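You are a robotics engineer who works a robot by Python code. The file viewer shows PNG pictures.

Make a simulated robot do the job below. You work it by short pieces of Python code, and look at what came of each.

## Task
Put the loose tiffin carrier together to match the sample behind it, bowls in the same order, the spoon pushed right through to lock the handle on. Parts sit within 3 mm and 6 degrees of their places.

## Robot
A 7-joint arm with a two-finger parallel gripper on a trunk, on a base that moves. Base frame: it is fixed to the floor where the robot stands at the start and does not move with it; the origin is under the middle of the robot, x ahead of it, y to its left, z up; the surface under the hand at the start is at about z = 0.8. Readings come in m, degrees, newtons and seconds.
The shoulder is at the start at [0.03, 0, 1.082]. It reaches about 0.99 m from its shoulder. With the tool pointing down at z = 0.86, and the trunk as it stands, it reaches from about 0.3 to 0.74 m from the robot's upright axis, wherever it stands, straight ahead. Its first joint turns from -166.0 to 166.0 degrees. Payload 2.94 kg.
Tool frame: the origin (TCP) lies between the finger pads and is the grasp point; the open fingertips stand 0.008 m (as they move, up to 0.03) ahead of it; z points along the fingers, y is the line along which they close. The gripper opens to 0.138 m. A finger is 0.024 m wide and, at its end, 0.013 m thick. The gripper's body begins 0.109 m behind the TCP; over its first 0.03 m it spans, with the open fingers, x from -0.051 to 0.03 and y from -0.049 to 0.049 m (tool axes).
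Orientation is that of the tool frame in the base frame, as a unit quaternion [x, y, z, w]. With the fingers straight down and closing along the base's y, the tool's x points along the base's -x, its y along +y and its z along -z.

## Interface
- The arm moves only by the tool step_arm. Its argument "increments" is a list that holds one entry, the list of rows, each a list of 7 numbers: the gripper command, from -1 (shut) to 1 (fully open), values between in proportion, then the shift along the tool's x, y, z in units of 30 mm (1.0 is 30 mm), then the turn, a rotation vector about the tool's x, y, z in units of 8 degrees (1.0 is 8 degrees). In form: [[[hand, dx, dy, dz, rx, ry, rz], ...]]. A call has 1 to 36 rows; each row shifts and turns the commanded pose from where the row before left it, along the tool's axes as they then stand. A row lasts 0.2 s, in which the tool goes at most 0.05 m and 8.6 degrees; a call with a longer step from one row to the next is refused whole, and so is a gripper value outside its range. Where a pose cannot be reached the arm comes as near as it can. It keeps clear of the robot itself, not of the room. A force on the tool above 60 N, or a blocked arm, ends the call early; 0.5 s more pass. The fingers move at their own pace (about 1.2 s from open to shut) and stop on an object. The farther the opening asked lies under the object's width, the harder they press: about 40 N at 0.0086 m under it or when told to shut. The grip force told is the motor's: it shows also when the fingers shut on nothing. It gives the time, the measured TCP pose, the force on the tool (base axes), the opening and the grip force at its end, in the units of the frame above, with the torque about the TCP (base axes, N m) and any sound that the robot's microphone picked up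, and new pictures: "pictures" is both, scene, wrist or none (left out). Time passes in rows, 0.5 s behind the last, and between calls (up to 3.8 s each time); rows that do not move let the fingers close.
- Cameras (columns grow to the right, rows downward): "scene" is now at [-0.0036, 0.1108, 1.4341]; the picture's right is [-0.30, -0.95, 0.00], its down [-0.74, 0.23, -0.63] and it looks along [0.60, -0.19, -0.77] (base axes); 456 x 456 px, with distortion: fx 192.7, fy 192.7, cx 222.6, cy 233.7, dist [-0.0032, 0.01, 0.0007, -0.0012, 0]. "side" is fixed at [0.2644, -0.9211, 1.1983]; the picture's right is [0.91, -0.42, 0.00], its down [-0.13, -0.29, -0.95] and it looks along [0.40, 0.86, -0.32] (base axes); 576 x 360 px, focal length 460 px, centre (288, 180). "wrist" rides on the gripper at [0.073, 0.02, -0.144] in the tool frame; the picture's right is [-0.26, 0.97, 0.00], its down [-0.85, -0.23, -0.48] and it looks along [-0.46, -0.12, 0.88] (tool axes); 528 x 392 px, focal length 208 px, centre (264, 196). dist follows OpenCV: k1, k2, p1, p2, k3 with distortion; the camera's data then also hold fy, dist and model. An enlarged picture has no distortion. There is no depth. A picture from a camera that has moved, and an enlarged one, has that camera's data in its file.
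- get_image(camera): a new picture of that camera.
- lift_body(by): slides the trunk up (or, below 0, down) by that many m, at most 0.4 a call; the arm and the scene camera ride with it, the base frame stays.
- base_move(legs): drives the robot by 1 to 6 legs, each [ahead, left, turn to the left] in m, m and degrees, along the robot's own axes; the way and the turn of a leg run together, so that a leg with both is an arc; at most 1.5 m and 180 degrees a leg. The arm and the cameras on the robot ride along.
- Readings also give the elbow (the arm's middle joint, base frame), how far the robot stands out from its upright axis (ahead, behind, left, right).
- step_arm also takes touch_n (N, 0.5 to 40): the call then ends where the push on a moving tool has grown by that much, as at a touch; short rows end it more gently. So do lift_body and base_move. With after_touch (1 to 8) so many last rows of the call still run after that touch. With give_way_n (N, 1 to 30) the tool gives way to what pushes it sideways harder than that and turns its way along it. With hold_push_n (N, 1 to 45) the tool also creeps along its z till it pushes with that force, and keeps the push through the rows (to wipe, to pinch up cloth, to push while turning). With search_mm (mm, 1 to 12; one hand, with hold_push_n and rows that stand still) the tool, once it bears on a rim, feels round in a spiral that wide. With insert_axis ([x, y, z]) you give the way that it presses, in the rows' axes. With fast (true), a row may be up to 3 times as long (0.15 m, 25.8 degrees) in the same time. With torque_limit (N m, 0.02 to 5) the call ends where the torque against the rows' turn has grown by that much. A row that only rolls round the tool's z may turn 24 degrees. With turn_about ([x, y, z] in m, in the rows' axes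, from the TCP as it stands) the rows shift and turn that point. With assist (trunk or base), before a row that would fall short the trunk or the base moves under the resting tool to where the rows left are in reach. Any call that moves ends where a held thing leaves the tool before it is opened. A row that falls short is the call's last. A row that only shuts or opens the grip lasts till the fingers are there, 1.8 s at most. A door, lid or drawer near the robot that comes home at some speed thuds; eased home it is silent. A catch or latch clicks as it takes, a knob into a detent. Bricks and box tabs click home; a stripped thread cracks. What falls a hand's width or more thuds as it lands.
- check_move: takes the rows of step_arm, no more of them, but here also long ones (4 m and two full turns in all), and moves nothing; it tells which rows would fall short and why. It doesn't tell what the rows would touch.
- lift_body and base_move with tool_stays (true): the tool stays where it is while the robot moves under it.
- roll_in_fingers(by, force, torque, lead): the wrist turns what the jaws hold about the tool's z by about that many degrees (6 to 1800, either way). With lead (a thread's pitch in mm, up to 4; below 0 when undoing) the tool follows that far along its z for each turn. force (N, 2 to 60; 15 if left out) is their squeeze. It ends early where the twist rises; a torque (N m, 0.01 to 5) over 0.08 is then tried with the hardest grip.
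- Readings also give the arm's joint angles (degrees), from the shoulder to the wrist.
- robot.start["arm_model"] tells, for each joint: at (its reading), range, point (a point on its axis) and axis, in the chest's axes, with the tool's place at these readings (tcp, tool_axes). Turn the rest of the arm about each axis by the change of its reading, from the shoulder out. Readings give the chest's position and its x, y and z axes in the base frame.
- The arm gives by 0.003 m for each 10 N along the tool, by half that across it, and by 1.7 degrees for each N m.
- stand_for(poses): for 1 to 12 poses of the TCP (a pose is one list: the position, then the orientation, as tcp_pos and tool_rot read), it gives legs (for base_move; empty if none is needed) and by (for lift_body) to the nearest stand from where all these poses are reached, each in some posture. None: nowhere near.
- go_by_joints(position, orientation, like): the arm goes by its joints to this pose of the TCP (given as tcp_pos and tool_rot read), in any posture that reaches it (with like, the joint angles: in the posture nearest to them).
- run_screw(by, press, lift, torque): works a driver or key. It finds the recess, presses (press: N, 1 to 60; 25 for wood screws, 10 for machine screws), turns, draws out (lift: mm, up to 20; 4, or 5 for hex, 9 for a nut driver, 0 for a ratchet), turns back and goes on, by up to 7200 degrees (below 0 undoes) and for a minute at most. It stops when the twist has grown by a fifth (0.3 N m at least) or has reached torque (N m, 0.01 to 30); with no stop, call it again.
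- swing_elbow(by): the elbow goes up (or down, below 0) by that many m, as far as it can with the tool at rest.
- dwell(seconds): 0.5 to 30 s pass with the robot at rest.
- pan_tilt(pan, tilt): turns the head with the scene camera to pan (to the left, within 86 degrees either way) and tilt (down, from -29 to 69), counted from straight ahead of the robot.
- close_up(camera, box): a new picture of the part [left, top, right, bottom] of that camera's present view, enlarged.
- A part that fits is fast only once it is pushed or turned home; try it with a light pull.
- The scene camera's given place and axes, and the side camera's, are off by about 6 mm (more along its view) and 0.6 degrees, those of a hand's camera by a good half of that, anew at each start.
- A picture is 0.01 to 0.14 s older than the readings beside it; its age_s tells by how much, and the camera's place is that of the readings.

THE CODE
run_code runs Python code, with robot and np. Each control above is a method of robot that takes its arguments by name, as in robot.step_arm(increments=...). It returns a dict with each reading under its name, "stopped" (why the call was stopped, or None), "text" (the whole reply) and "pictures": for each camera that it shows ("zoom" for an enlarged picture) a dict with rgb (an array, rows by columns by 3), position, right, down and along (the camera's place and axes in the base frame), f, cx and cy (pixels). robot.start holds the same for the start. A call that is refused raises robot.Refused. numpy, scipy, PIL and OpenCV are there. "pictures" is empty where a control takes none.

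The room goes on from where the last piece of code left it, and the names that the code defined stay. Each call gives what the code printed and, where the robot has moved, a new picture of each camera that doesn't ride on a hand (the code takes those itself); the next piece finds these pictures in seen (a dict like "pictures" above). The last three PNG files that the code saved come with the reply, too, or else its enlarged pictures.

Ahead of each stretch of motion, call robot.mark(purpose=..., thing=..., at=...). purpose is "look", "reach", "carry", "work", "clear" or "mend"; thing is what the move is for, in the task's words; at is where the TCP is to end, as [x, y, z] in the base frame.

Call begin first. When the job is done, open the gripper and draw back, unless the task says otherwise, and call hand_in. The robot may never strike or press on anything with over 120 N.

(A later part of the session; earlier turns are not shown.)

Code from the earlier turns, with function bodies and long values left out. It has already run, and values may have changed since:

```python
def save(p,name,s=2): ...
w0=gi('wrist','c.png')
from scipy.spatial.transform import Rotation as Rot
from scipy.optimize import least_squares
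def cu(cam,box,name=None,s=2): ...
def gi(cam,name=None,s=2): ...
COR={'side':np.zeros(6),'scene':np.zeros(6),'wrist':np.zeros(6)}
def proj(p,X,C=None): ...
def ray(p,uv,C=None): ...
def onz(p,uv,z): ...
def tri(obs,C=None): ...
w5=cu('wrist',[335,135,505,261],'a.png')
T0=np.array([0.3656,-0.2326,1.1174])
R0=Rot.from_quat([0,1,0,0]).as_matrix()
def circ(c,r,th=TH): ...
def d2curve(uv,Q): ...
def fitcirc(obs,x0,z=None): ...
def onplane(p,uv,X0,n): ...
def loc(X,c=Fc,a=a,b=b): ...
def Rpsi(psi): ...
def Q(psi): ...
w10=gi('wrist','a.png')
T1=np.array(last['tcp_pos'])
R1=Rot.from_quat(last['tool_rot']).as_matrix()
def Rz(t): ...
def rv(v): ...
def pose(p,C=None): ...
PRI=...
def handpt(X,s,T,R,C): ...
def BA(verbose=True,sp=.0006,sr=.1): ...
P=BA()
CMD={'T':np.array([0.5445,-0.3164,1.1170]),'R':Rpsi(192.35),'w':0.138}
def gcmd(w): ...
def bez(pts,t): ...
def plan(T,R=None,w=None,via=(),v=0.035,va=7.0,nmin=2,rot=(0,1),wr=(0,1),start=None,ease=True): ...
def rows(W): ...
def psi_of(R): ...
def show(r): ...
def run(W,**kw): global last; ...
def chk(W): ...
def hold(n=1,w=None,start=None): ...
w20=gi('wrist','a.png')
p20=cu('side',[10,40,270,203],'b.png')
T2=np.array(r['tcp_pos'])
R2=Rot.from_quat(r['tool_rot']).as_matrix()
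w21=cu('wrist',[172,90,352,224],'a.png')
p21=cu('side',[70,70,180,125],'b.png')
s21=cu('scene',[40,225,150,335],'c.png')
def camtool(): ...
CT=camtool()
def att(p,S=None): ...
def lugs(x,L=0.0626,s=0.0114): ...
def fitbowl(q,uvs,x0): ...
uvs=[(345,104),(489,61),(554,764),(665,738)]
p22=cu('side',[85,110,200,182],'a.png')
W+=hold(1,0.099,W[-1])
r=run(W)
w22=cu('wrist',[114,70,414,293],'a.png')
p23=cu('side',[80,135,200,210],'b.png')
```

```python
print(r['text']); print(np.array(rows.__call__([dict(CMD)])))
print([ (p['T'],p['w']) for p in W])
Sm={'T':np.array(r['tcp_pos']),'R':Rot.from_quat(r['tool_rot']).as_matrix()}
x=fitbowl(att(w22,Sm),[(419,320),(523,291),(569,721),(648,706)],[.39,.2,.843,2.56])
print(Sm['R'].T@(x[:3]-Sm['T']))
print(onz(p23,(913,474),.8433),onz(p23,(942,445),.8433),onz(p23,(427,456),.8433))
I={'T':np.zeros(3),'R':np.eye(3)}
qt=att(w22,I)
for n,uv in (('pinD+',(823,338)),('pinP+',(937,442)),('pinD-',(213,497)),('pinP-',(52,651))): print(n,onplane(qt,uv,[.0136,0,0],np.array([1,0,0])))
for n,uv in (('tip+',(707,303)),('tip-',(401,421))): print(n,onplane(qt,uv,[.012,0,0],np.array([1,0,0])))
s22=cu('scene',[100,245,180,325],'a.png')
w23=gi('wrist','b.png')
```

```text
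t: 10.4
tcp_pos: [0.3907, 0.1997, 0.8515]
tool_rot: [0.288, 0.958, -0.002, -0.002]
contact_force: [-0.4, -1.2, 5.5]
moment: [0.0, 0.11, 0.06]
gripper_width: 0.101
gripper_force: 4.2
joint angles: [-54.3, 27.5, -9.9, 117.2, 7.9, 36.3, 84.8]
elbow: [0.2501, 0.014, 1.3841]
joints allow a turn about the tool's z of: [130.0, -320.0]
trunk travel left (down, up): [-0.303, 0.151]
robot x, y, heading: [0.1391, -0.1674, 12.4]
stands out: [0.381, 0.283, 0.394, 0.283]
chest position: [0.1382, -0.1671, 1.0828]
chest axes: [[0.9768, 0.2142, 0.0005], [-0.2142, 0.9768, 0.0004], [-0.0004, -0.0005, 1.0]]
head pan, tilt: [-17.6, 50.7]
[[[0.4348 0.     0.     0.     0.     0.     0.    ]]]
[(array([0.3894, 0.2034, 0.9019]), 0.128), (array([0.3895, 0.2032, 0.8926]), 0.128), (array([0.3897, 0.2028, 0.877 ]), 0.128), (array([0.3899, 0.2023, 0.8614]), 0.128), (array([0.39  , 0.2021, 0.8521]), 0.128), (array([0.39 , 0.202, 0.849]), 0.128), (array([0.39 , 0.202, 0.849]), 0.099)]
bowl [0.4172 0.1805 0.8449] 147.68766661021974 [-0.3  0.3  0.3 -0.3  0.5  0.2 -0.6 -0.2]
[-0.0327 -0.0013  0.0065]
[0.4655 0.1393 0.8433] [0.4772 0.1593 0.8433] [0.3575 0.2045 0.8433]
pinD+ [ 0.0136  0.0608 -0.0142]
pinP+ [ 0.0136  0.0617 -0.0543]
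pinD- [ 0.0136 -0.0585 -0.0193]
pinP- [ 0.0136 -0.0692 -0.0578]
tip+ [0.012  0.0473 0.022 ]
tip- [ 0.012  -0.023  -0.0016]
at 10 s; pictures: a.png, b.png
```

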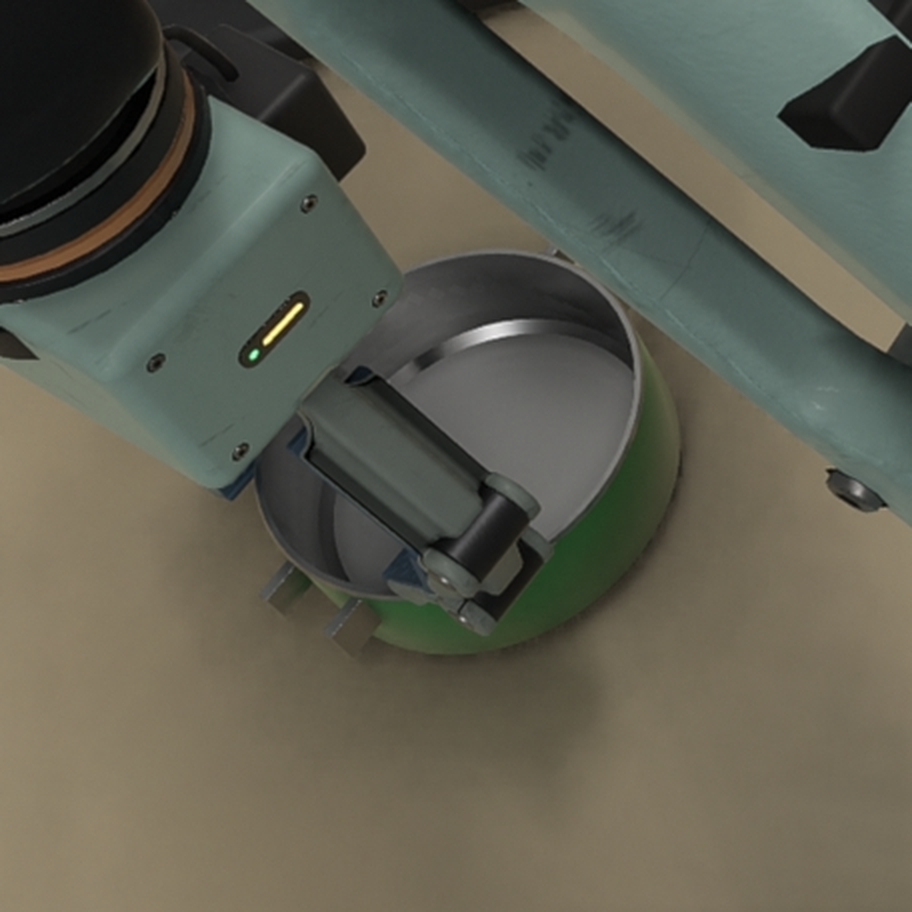

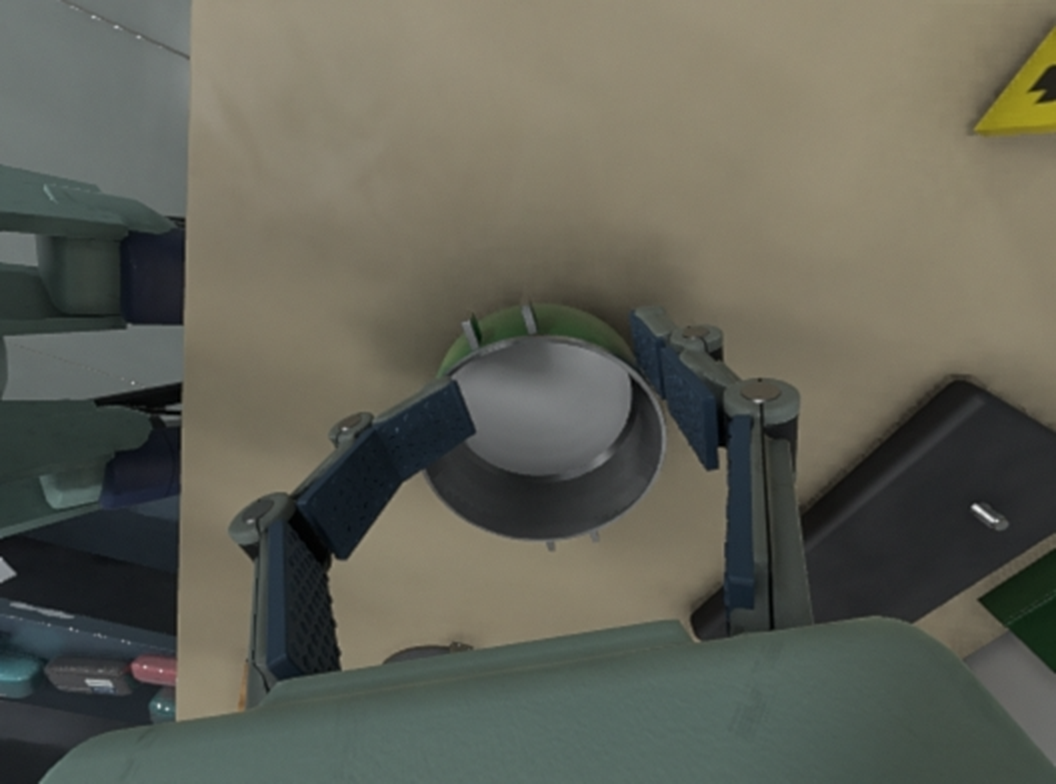

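```python
robot.mark(purpose='mend',thing='green bowl',at=[0.417,0.1805,0.89])
W=plan(CMD['T']+[0,0,0.034],v=0.010)
W+=plan([0.4165,0.1800,0.89],Rpsi(147.6),w=0.138,v=0.015,start=W[-1])
r=run(W)
w24=cu('wrist',[114,70,414,293],'a.png'); S4=dict(CMD)
p24=cu('side',[90,125,220,210],'b.png')
```

```text
t 11.2 tcp [0.3912, 0.2012, 0.8607] cmd [0.3912 0.2012 0.8607] psi 146.65 (146.65) z [ 0.0011  0.0038 -1.    ] F [0.7, 0.4, 2.4] M [-0.06, 0.01, 0.01] w 0.0995 0.1 stop: stopped in row 3: the held thing left the tool; the commanded pose is now the measured one
   J [-54.8, 26.2, -10.3, 117.2, 7.5, 37.1, 85.3] ["joints allow a turn about the tool's z of: [130.0, -320.0]", 'stopped in row 3: the held thing left the tool; the commanded pose is now the measured one']
at 11 s; pictures: scene, side, a.png, b.png
```

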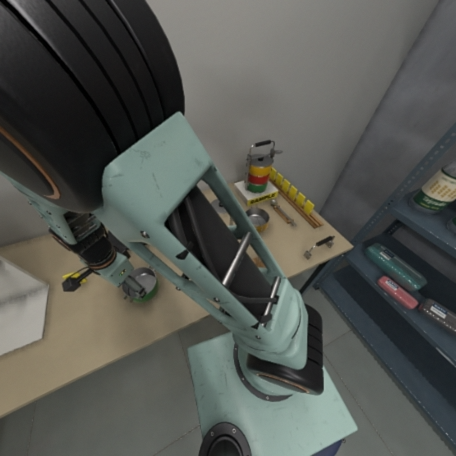

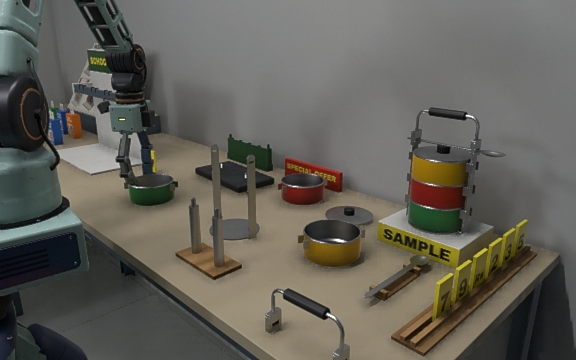

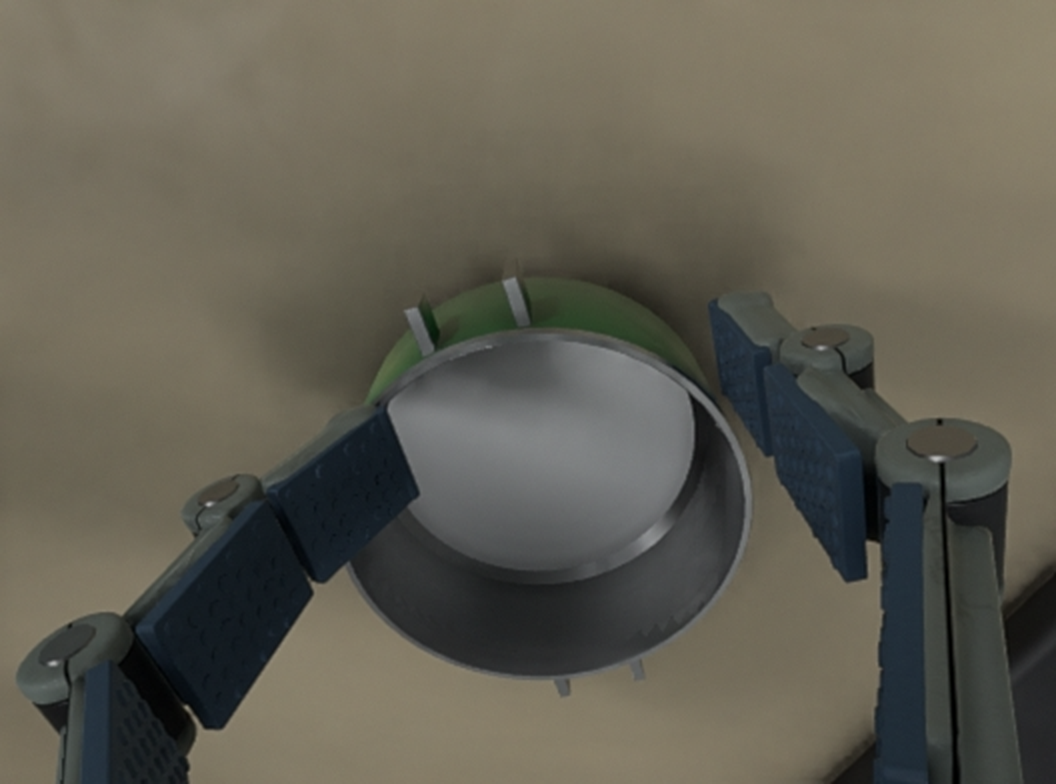

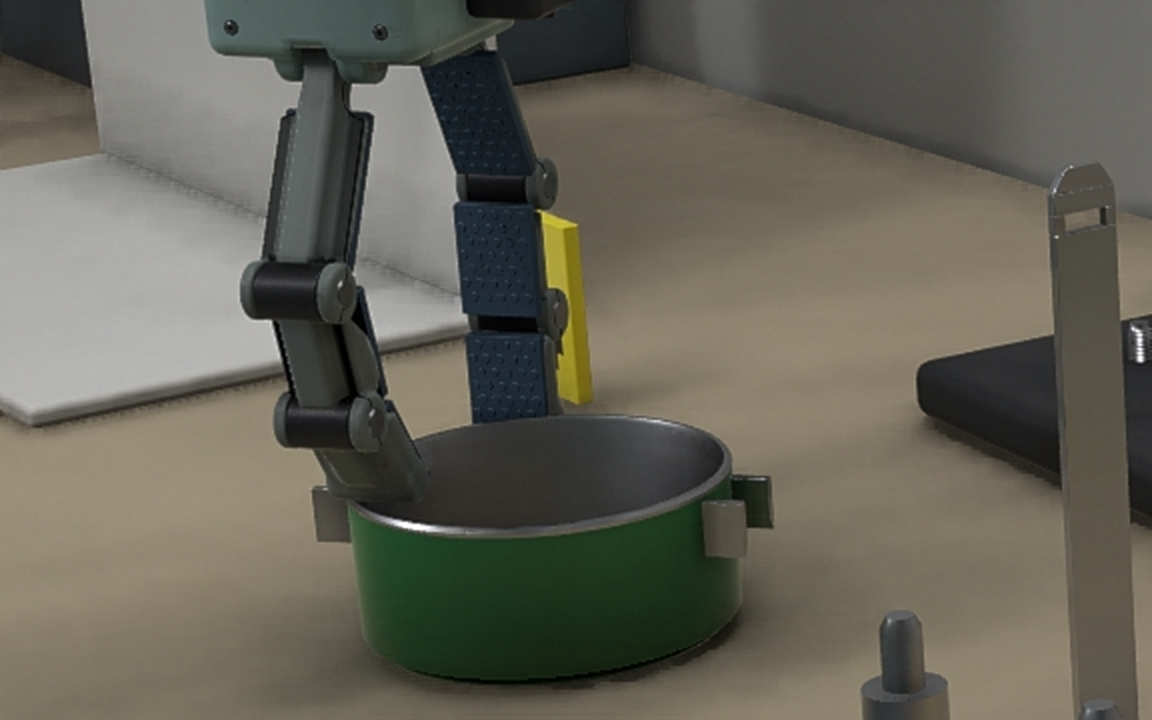

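```python
W=plan(CMD['T']+[0,0,0.020],Rpsi(146.7),v=0.010,ease=False)
W+=plan([0.4165,0.1800,0.887],Rpsi(147.6),w=0.138,v=0.015,start=W[-1])
r=run(W)
w24=cu('wrist',[114,70,414,293],'a.png'); S4=dict(CMD)
p24=cu('side',[90,125,220,210],'b.png')
```

```text
t 13.1 tcp [0.4161, 0.1803, 0.8871] cmd [0.4165 0.18   0.887 ] psi 147.70 (147.60) z [-0.0011 -0.0038 -1.    ] F [-0.6, 0.5, 0.3] M [0.03, 0.0, -0.01] w 0.1376 0.1 stop: None
   J [-51.4, 22.9, -11.3, 116.8, 6.4, 41.1, 80.8] ["joints allow a turn about the tool's z of: [140.0, -310.0]"]
at 13 s; pictures: scene, side, a.png, b.png
```

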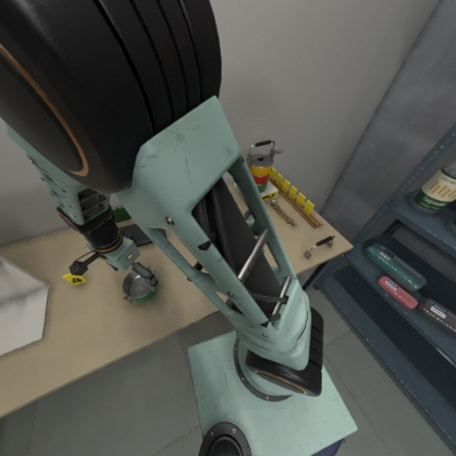

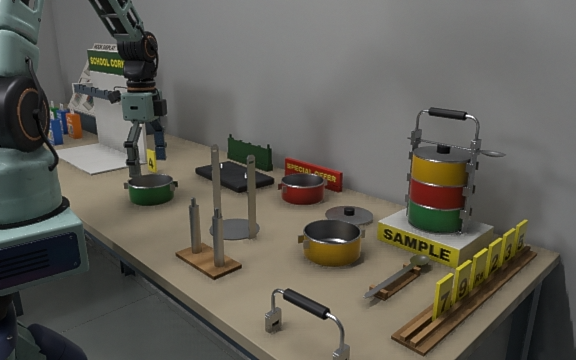

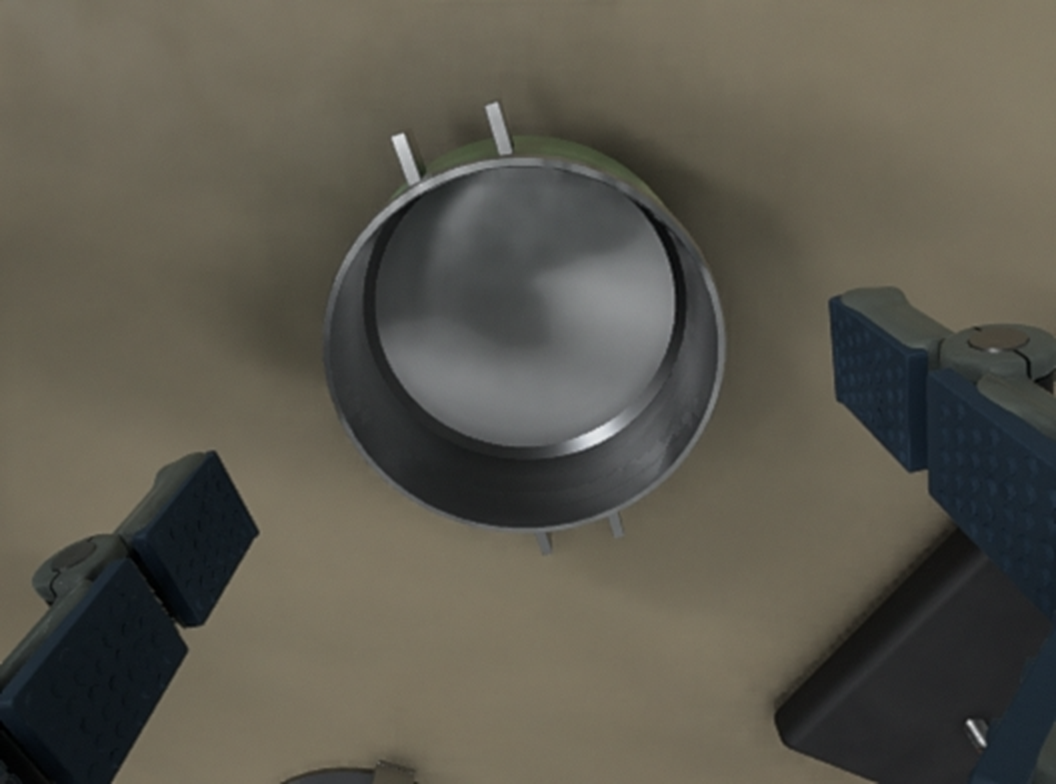

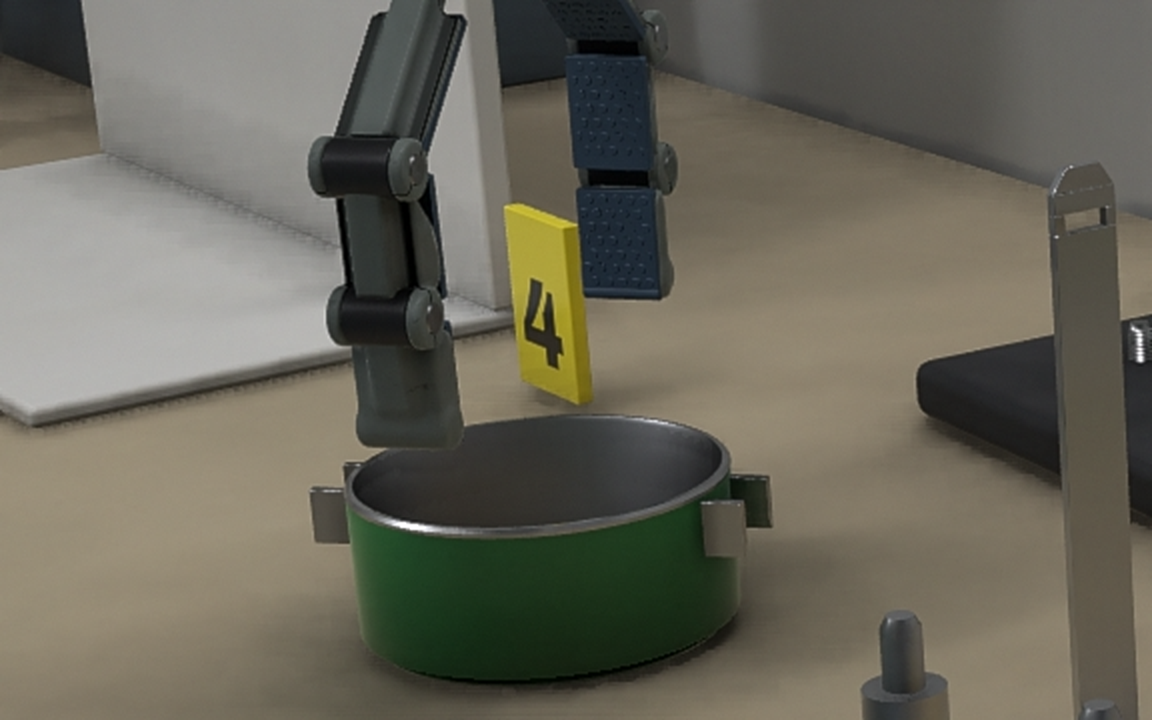

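```python
x=fitbowl(att(w24),[(398,135),(492,103),(547,554),(619,536)],[.41,.18,.843,2.56])
print(CMD['R'].T@(x[:3]-CMD['T']))
robot.mark(purpose='reach',thing='green bowl',at=[float(x[0]),float(x[1]),0.846])
W=plan([x[0]+.0003,x[1]-.0003,0.846],Rpsi(np.degrees(x[3])),v=0.015)
W+=hold(1,0.114,W[-1])
r=run(W)
w25=cu('wrist',[114,70,414,293],'a.png'); S5=dict(CMD)
p25=cu('side',[90,125,220,210],'b.png')
```

```text
bowl [0.4164 0.181  0.845 ] 149.2700755032282 [-0.1 -0.4  0.   0.4  0.1 -0.3  0.   0.3]
[0.0006 0.0008 0.042 ]
t 15.2 tcp [0.4157, 0.1821, 0.8472] cmd [0.4167 0.1807 0.846 ] psi 149.40 (149.27) z [-0.0025 -0.0014 -1.    ] F [0.2, -0.2, -0.8] M [-0.01, 0.03, 0.0] w 0.1135 0.1 stop: None
   J [-50.0, 27.6, -9.7, 117.9, 7.8, 35.1, 78.0] ["joints allow a turn about the tool's z of: [140.0, -310.0]"]
at 15 s; pictures: scene, side, a.png, b.png
```

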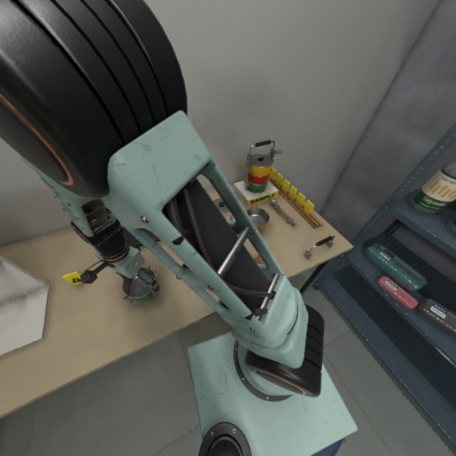

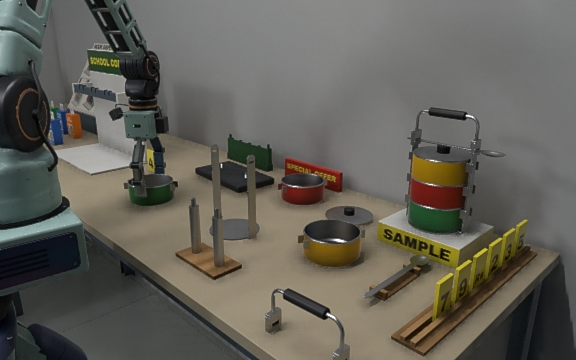

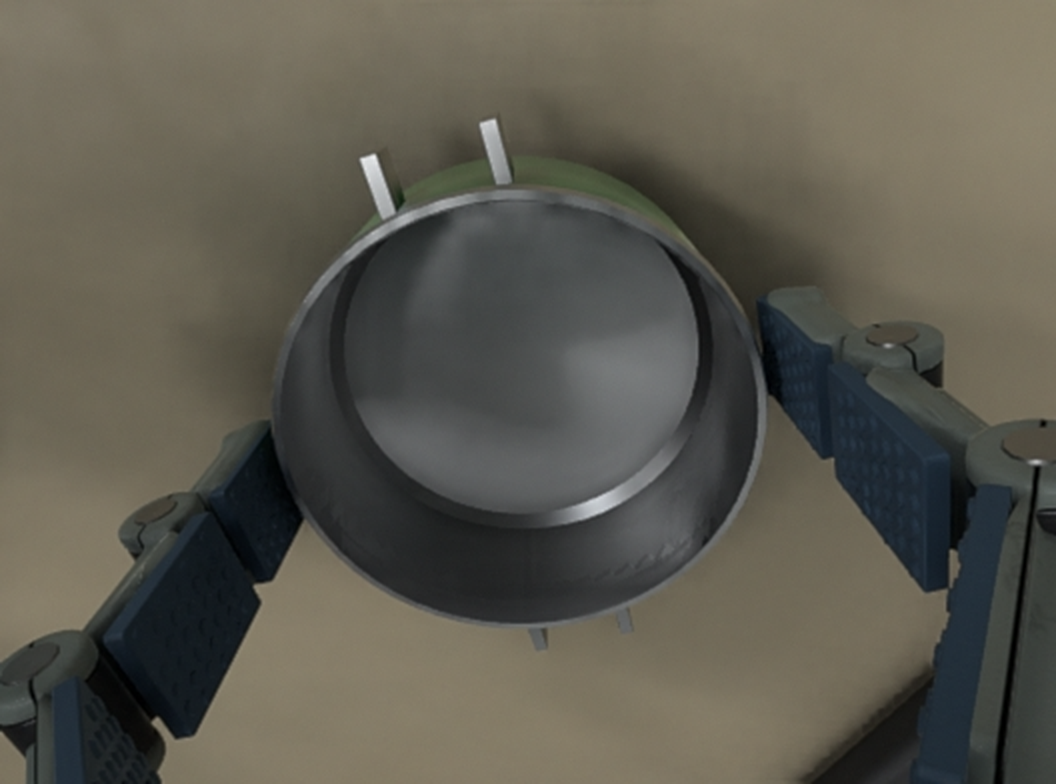

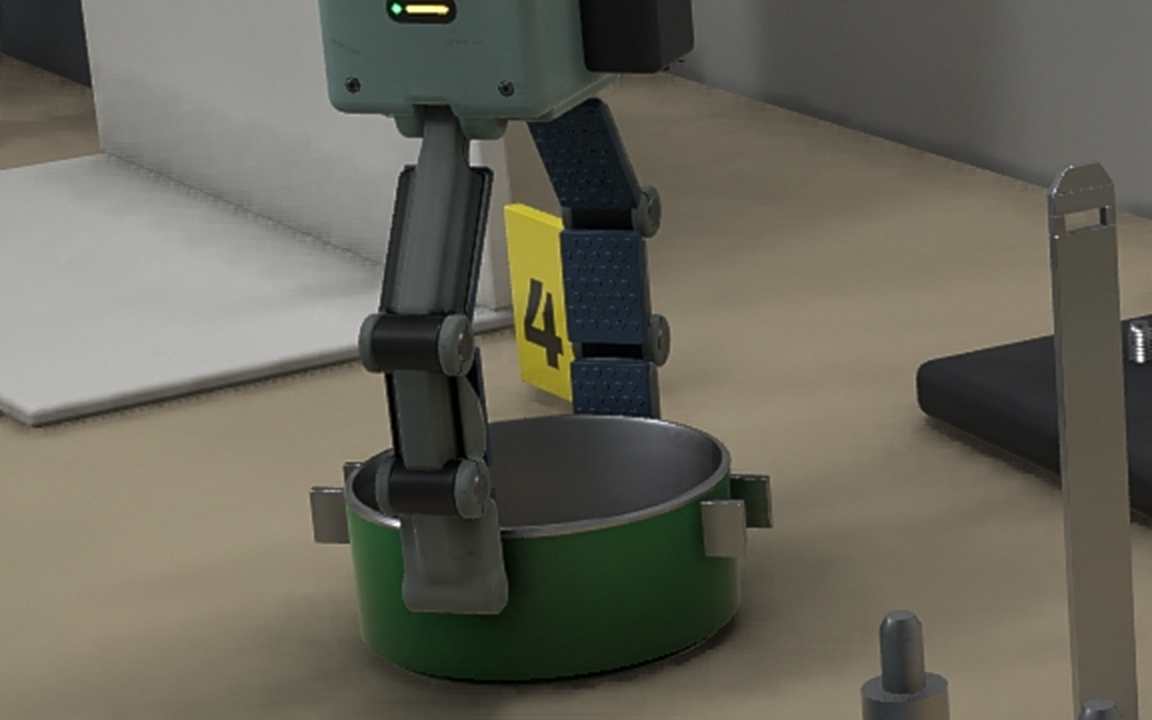

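```python
x=fitbowl(att(w25),[(369,156),(488,120),(542,650),(627,631)],[.41,.18,.843,2.56])
print(CMD['R'].T@(x[:3]-CMD['T']))
qt=att(w25,I)
for n,uv in (('pinD+',(892,335)),('pinD-',(153,513))): print(n,onplane(qt,uv,[.0136,0,0],np.array([1,0,0])))
for n,uv in (('tip+',(757,301)),): print(n,onplane(qt,uv,[.012,0,0],np.array([1,0,0])))
W=hold(1,0.110)+hold(1,0.106)
W+=plan(CMD['T']+[0,0,0.0015],w=0.102,nmin=1,start=W[-1])
W+=hold(1,None,W[-1])
r=run(W)
w26=cu('wrist',[114,70,414,293],'a.png')
p26=cu('side',[90,125,220,210],'b.png')
```

```text
bowl [0.4164 0.181  0.844 ] 149.39194954624674 [-0.6 -0.1  0.5  0.3 -0.3 -1.   0.4  0.7]
[0.0004 0.     0.002 ]
pinD+ [ 0.0136  0.0707 -0.0197]
pinD- [ 0.0136 -0.0711 -0.02  ]
tip+ [0.012  0.0569 0.0156]
t 16.2 tcp [0.4155, 0.1819, 0.848] cmd [0.4167 0.1807 0.8475] psi 149.26 (149.27) z [-0.0005 -0.0019 -1.    ] F [0.1, 0.5, -0.2] M [-0.01, 0.02, 0.0] w 0.1066 17.9 stop: None
   J [-50.0, 27.5, -9.7, 117.9, 7.8, 35.2, 78.1] ["joints allow a turn about the tool's z of: [140.0, -310.0]"]
at 16 s; pictures: scene, side, a.png, b.png
```

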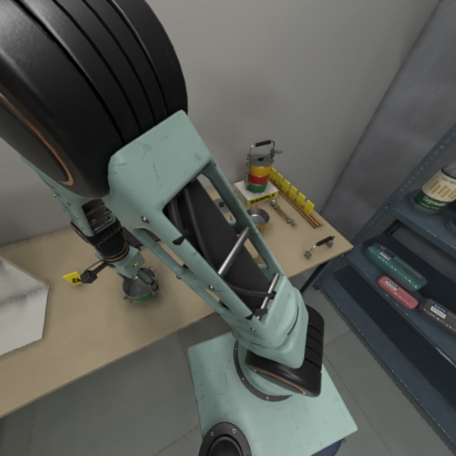

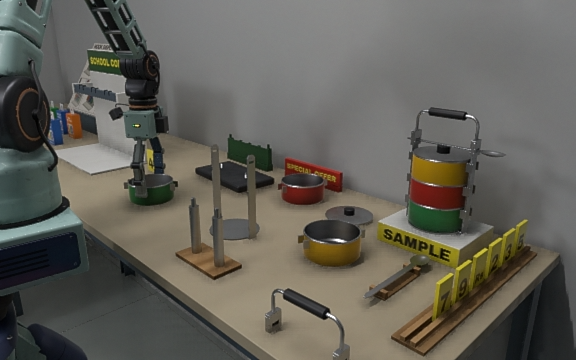

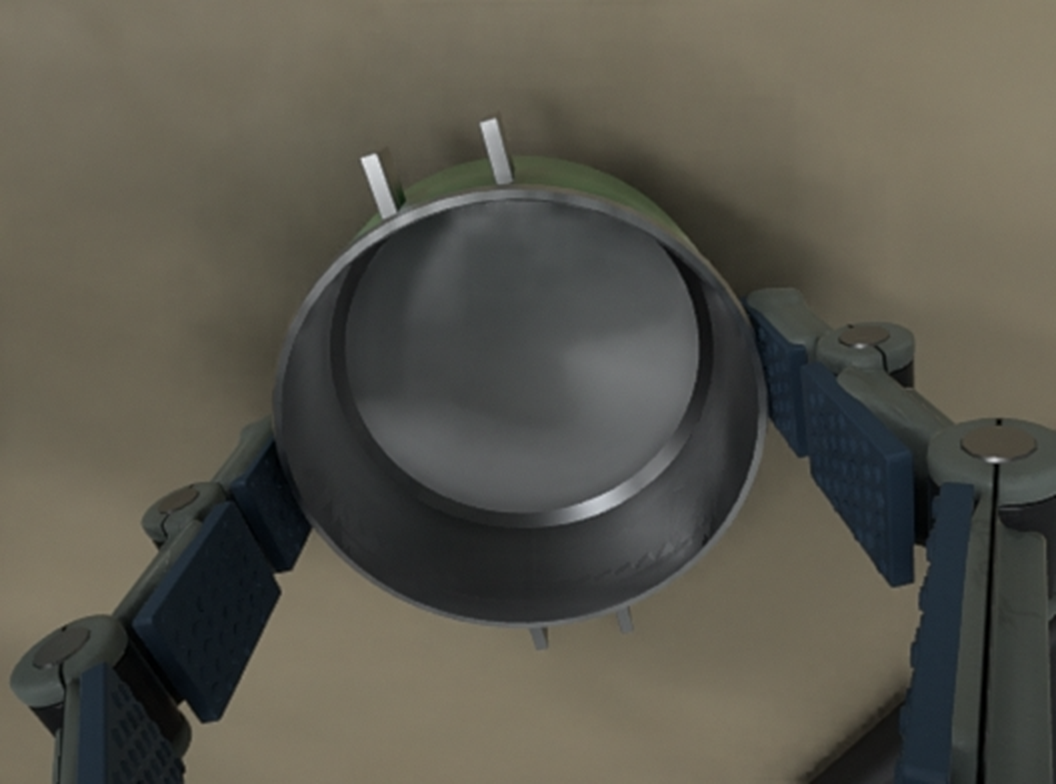

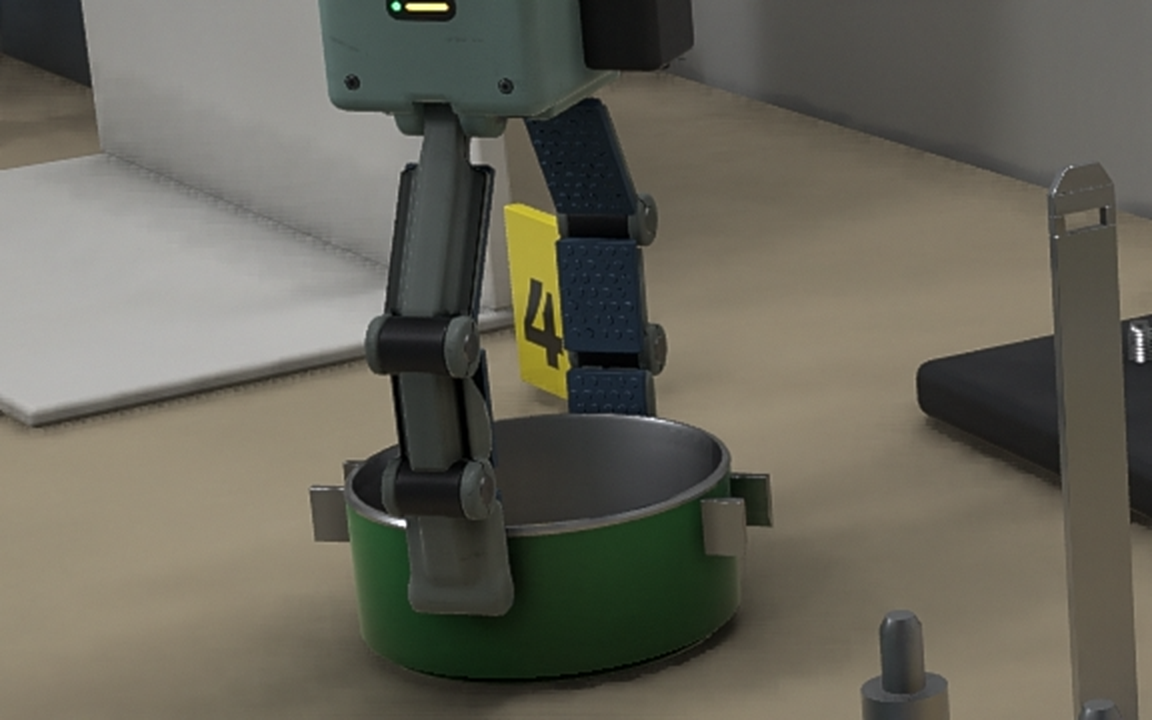

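```python
Fc=(P['upL']+P['upR'])/2; a=P['upL']-P['upR']; a[2]=0; a/=np.linalg.norm(a); b=np.array([a[1],-a[0],0]); PSI=np.degrees(np.arctan2(a[1],a[0])); print(Fc,PSI)
robot.mark(purpose='carry',thing='green bowl',at=[float(Fc[0]),float(Fc[1]),0.85])
T=CMD['T']
W=plan([Fc[0],Fc[1],1.030],Rpsi(PSI),via=[[T[0],T[1],1.02],[.45,.10,1.09],[Fc[0],Fc[1],1.07]],v=0.03,rot=(.1,.9))
print(np.array([p['T'] for p in W]))
r=run(W)
w27=cu('wrist',[114,70,414,293],'a.png'); S6=dict(CMD)
p27=cu('side',[170,95,300,180],'b.png')
s27=cu('scene',[170,190,270,290],'c.png')
```

```text
[ 0.5402 -0.0755  0.9718] 108.70923927839235
[[ 0.4167  0.1807  0.8523]
 [ 0.4169  0.1803  0.8665]
 [ 0.4176  0.1786  0.8903]
 [ 0.4194  0.1743  0.9184]
 [ 0.4226  0.1672  0.9459]
 [ 0.4274  0.1565  0.9719]
 [ 0.434   0.142   0.9956]
 [ 0.4423  0.124   1.016 ]
 [ 0.4523  0.1029  1.0325]
 [ 0.4633  0.0797  1.0449]
 [ 0.4752  0.0552  1.0534]
 [ 0.4875  0.0299  1.0585]
 [ 0.5001  0.0044  1.0603]
 [ 0.5128 -0.0212  1.0589]
 [ 0.5254 -0.0462  1.0537]
 [ 0.5353 -0.0658  1.0447]
 [ 0.5398 -0.0746  1.0346]
 [ 0.5402 -0.0755  1.03  ]]
t 20.2 tcp [0.54, -0.0744, 1.0306] cmd [ 0.5402 -0.0755  1.03  ] psi 108.80 (108.71) z [-0.0007 -0.0044 -1.    ] F [0.7, 0.0, -0.8] M [0.02, -0.03, -0.01] w 0.1066 18.4 stop: None
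   J [-30.6, 4.5, -31.3, 114.6, 2.4, 61.8, 81.8] ["joints allow a turn about the tool's z of: [90.0, -250.0]"]
at 20 s; pictures: scene, side, a.png, b.png, c.png
```

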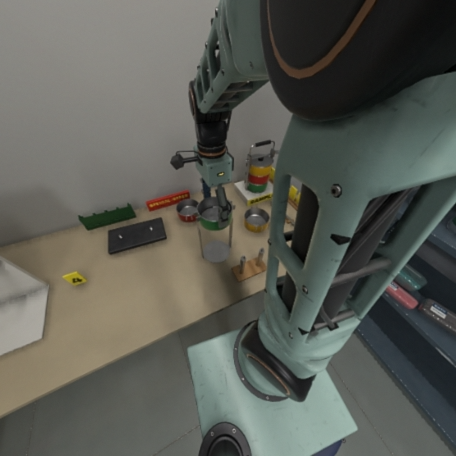

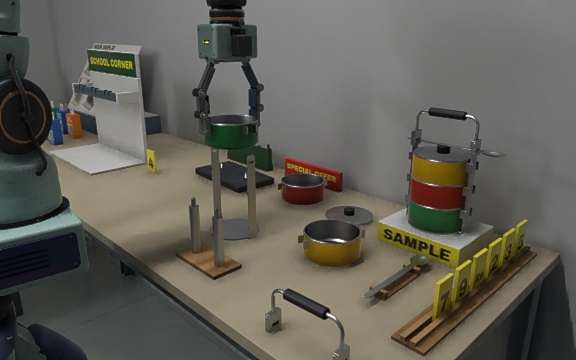

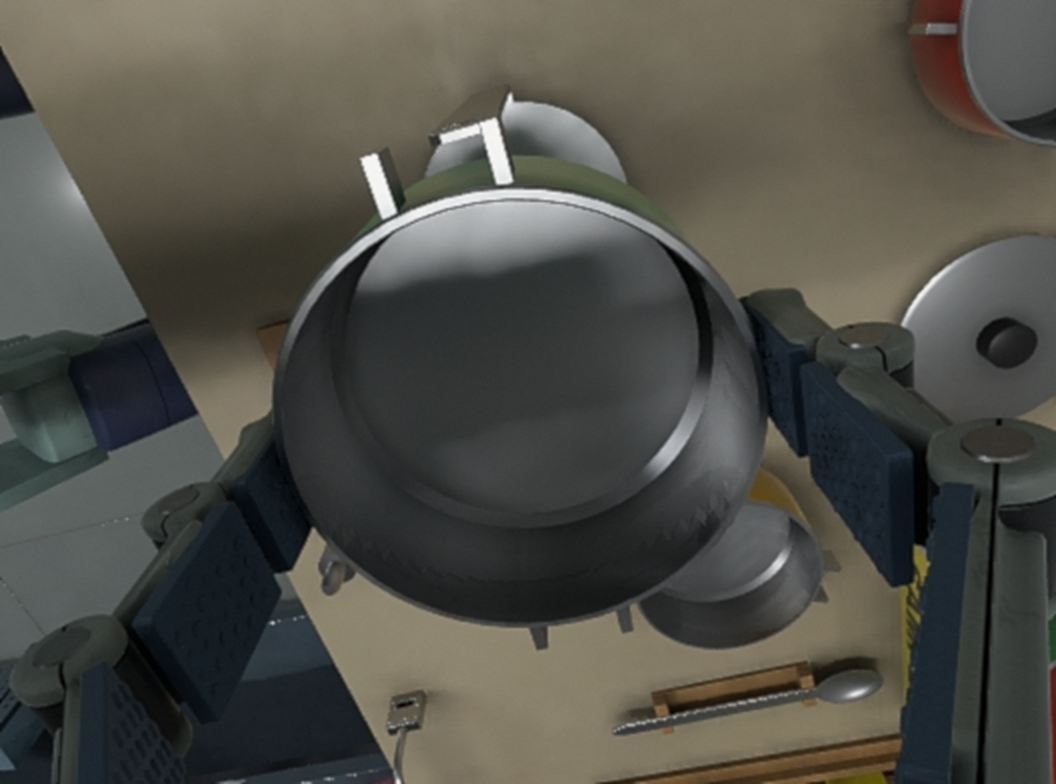

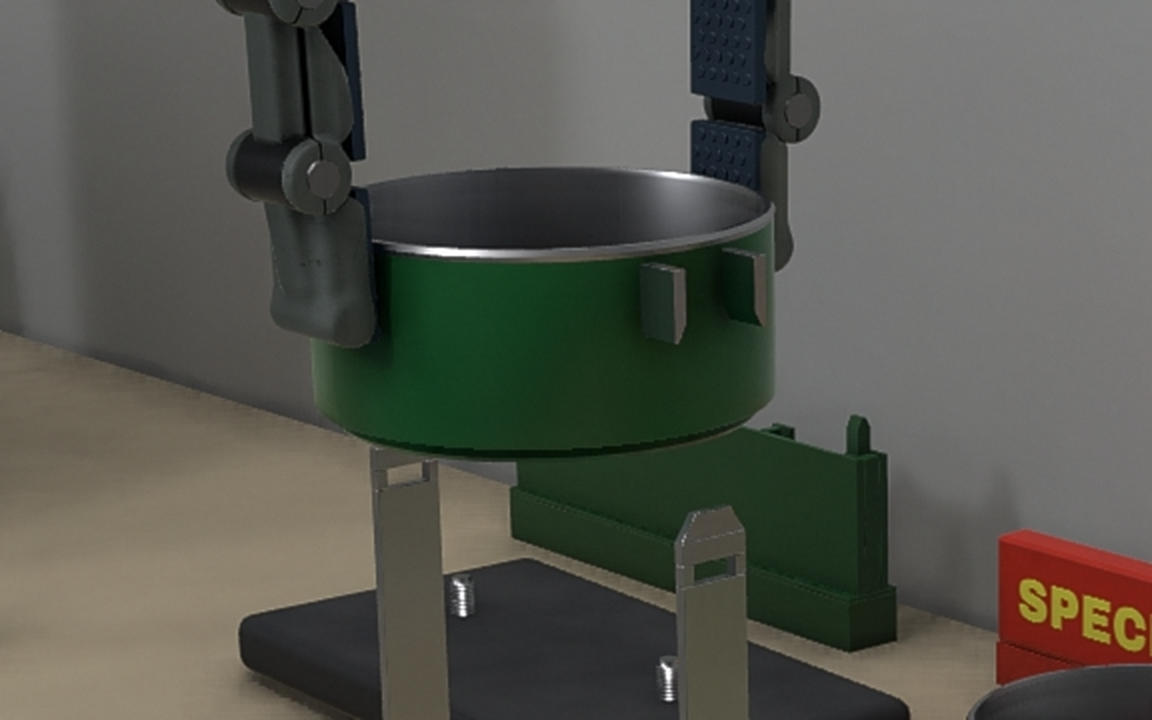

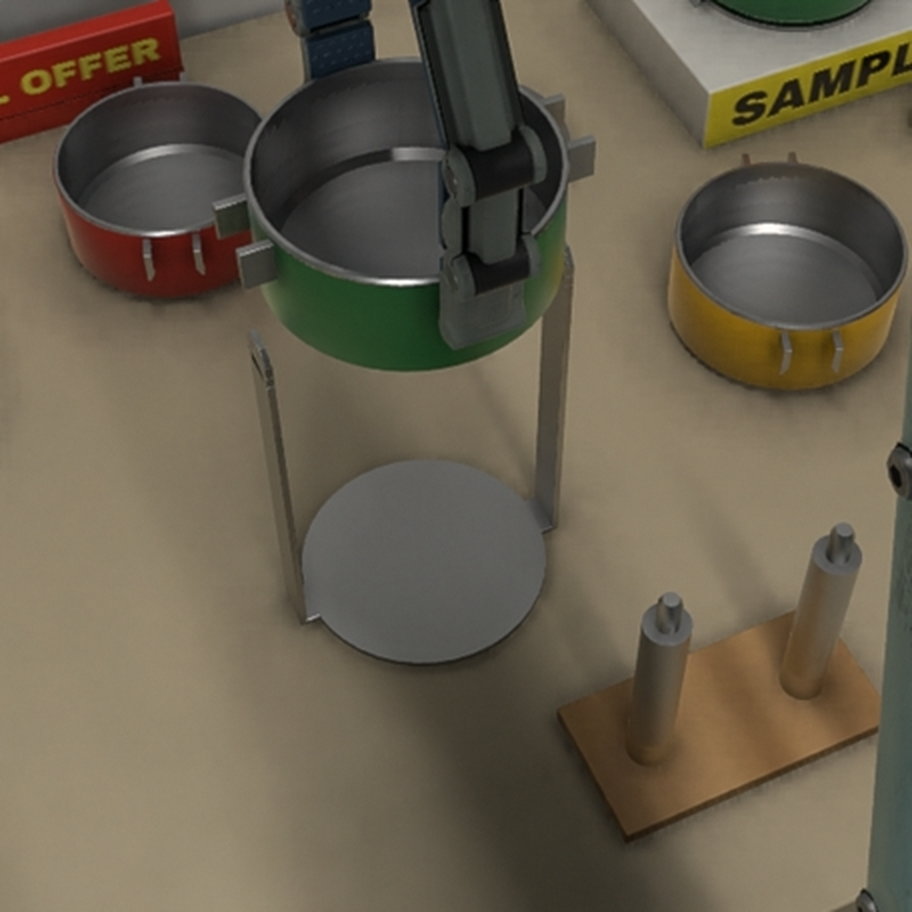

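```python
def loc(X): d=np.array(X)-Fc; return np.round(np.array([d@a,d@b,X[2]])*1000,1)
print(loc(tri([(p27,(680,268)),(s27,(593,138))])),loc(tri([(p27,(761,256)),(s27,(562,96))])))
print([loc(onplane(p27,uv,Fc-a*.0626,a)) for uv in [(680,268),(761,256)]],loc(onplane(p27,(711,509),P['upR'],a)))
print([loc(onz(s27,uv,1.027)) for uv in [(593,138),(562,96),(237,251),(214,205)]],loc(onz(s27,(256,337),.9718)))
w28=cu('wrist',[200,80,288,145],'a.png')
q=att(w28); print(proj(q,P['upL']),proj(q,P['upL']-b*.0045),proj(q,P['upL']+b*.0045))
x=fitbowl(att(w27),[(369,156),(488,120),(542,648),(627,631)],[.54,-.07,1.03,1.9]); print(loc(x[:3]))
```

```text
[ -63.2  -11.3 1028. ] [ -63.1   11.9 1027.6]
[array([ -62.6,  -10.5, 1028. ]), array([ -62.6,   12.3, 1027.5])] [-58.2   0.2 971.4]
[array([ -63.5,  -10.8, 1027. ]), array([ -63.4,   12.4, 1027. ]), array([  62.5,  -11.1, 1027. ]), array([  62.4,   11.5, 1027. ])] [ 57.8   0.2 971.8]
[539.1085 336.9449] [480.8116 354.0348] [597.7558 319.7522]
bowl [ 0.5401 -0.0751  1.0276] 108.85297938267279 [-0.4 -0.2  0.4  0.3 -0.2  0.1  0.3 -0.2]
[   0.4    0.  1027.6]
at 20 s; pictures: a.png
```

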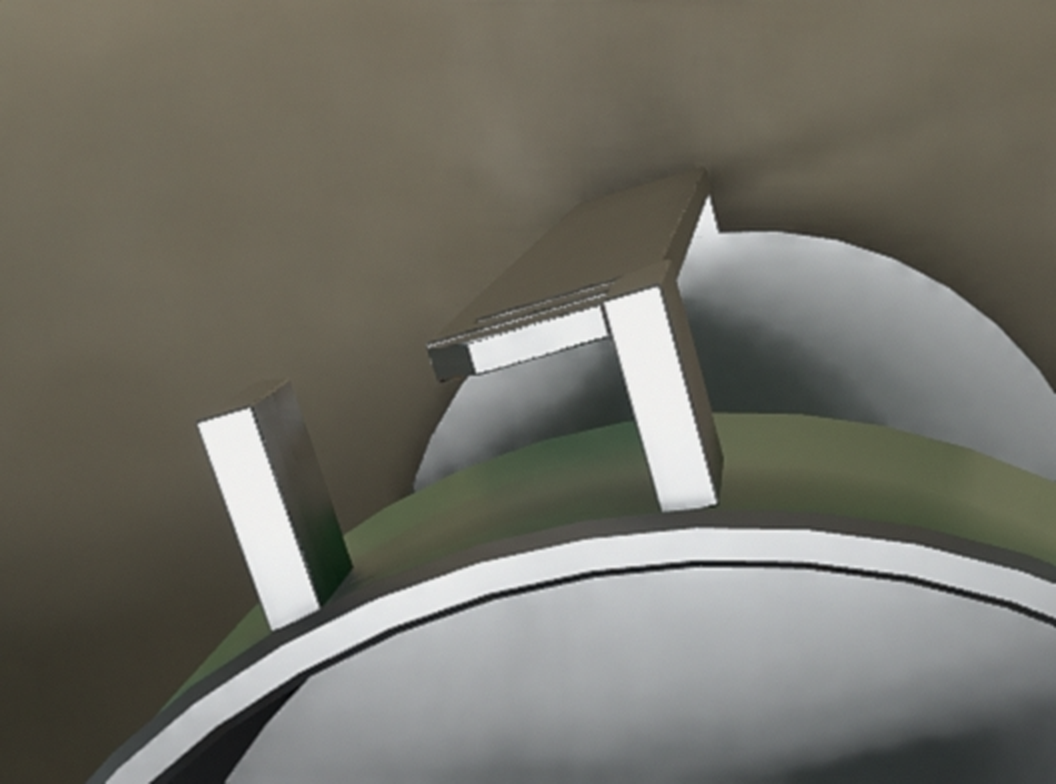

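```python
W=plan([Fc[0]-.0002,Fc[1],0.848],v=0.012)
r=run(W,touch_n=3.5)
p29=cu('side',[150,120,340,255],'a.png')
s29=cu('scene',[170,190,270,290],'b.png')
w29=cu('wrist',[114,70,414,293],'c.png')
```

```text
t 28.5 tcp [0.5397, -0.075, 0.8512] cmd [ 0.5397 -0.075   0.8512] psi 108.80 (108.71) z [ 0.0005 -0.0028 -1.    ] F [-0.1, 0.2, 0.1] M [0.04, -0.03, -0.02] w 0.1066 18.6 stop: stopped in row 19: the force on the tool changed by as much as was asked; the commanded pose now lies on the row's line, as far along as the tool got
   J [-24.0, 24.8, -26.5, 125.9, 19.5, 33.3, 66.6] ["joints allow a turn about the tool's z of: [140.0, -310.0]", "stopped in row 19: the force on the tool changed by as much as was asked; the commanded pose now lies on the row's line, as far along as the tool got"]
at 28 s; pictures: scene, side, a.png, b.png, c.png
```

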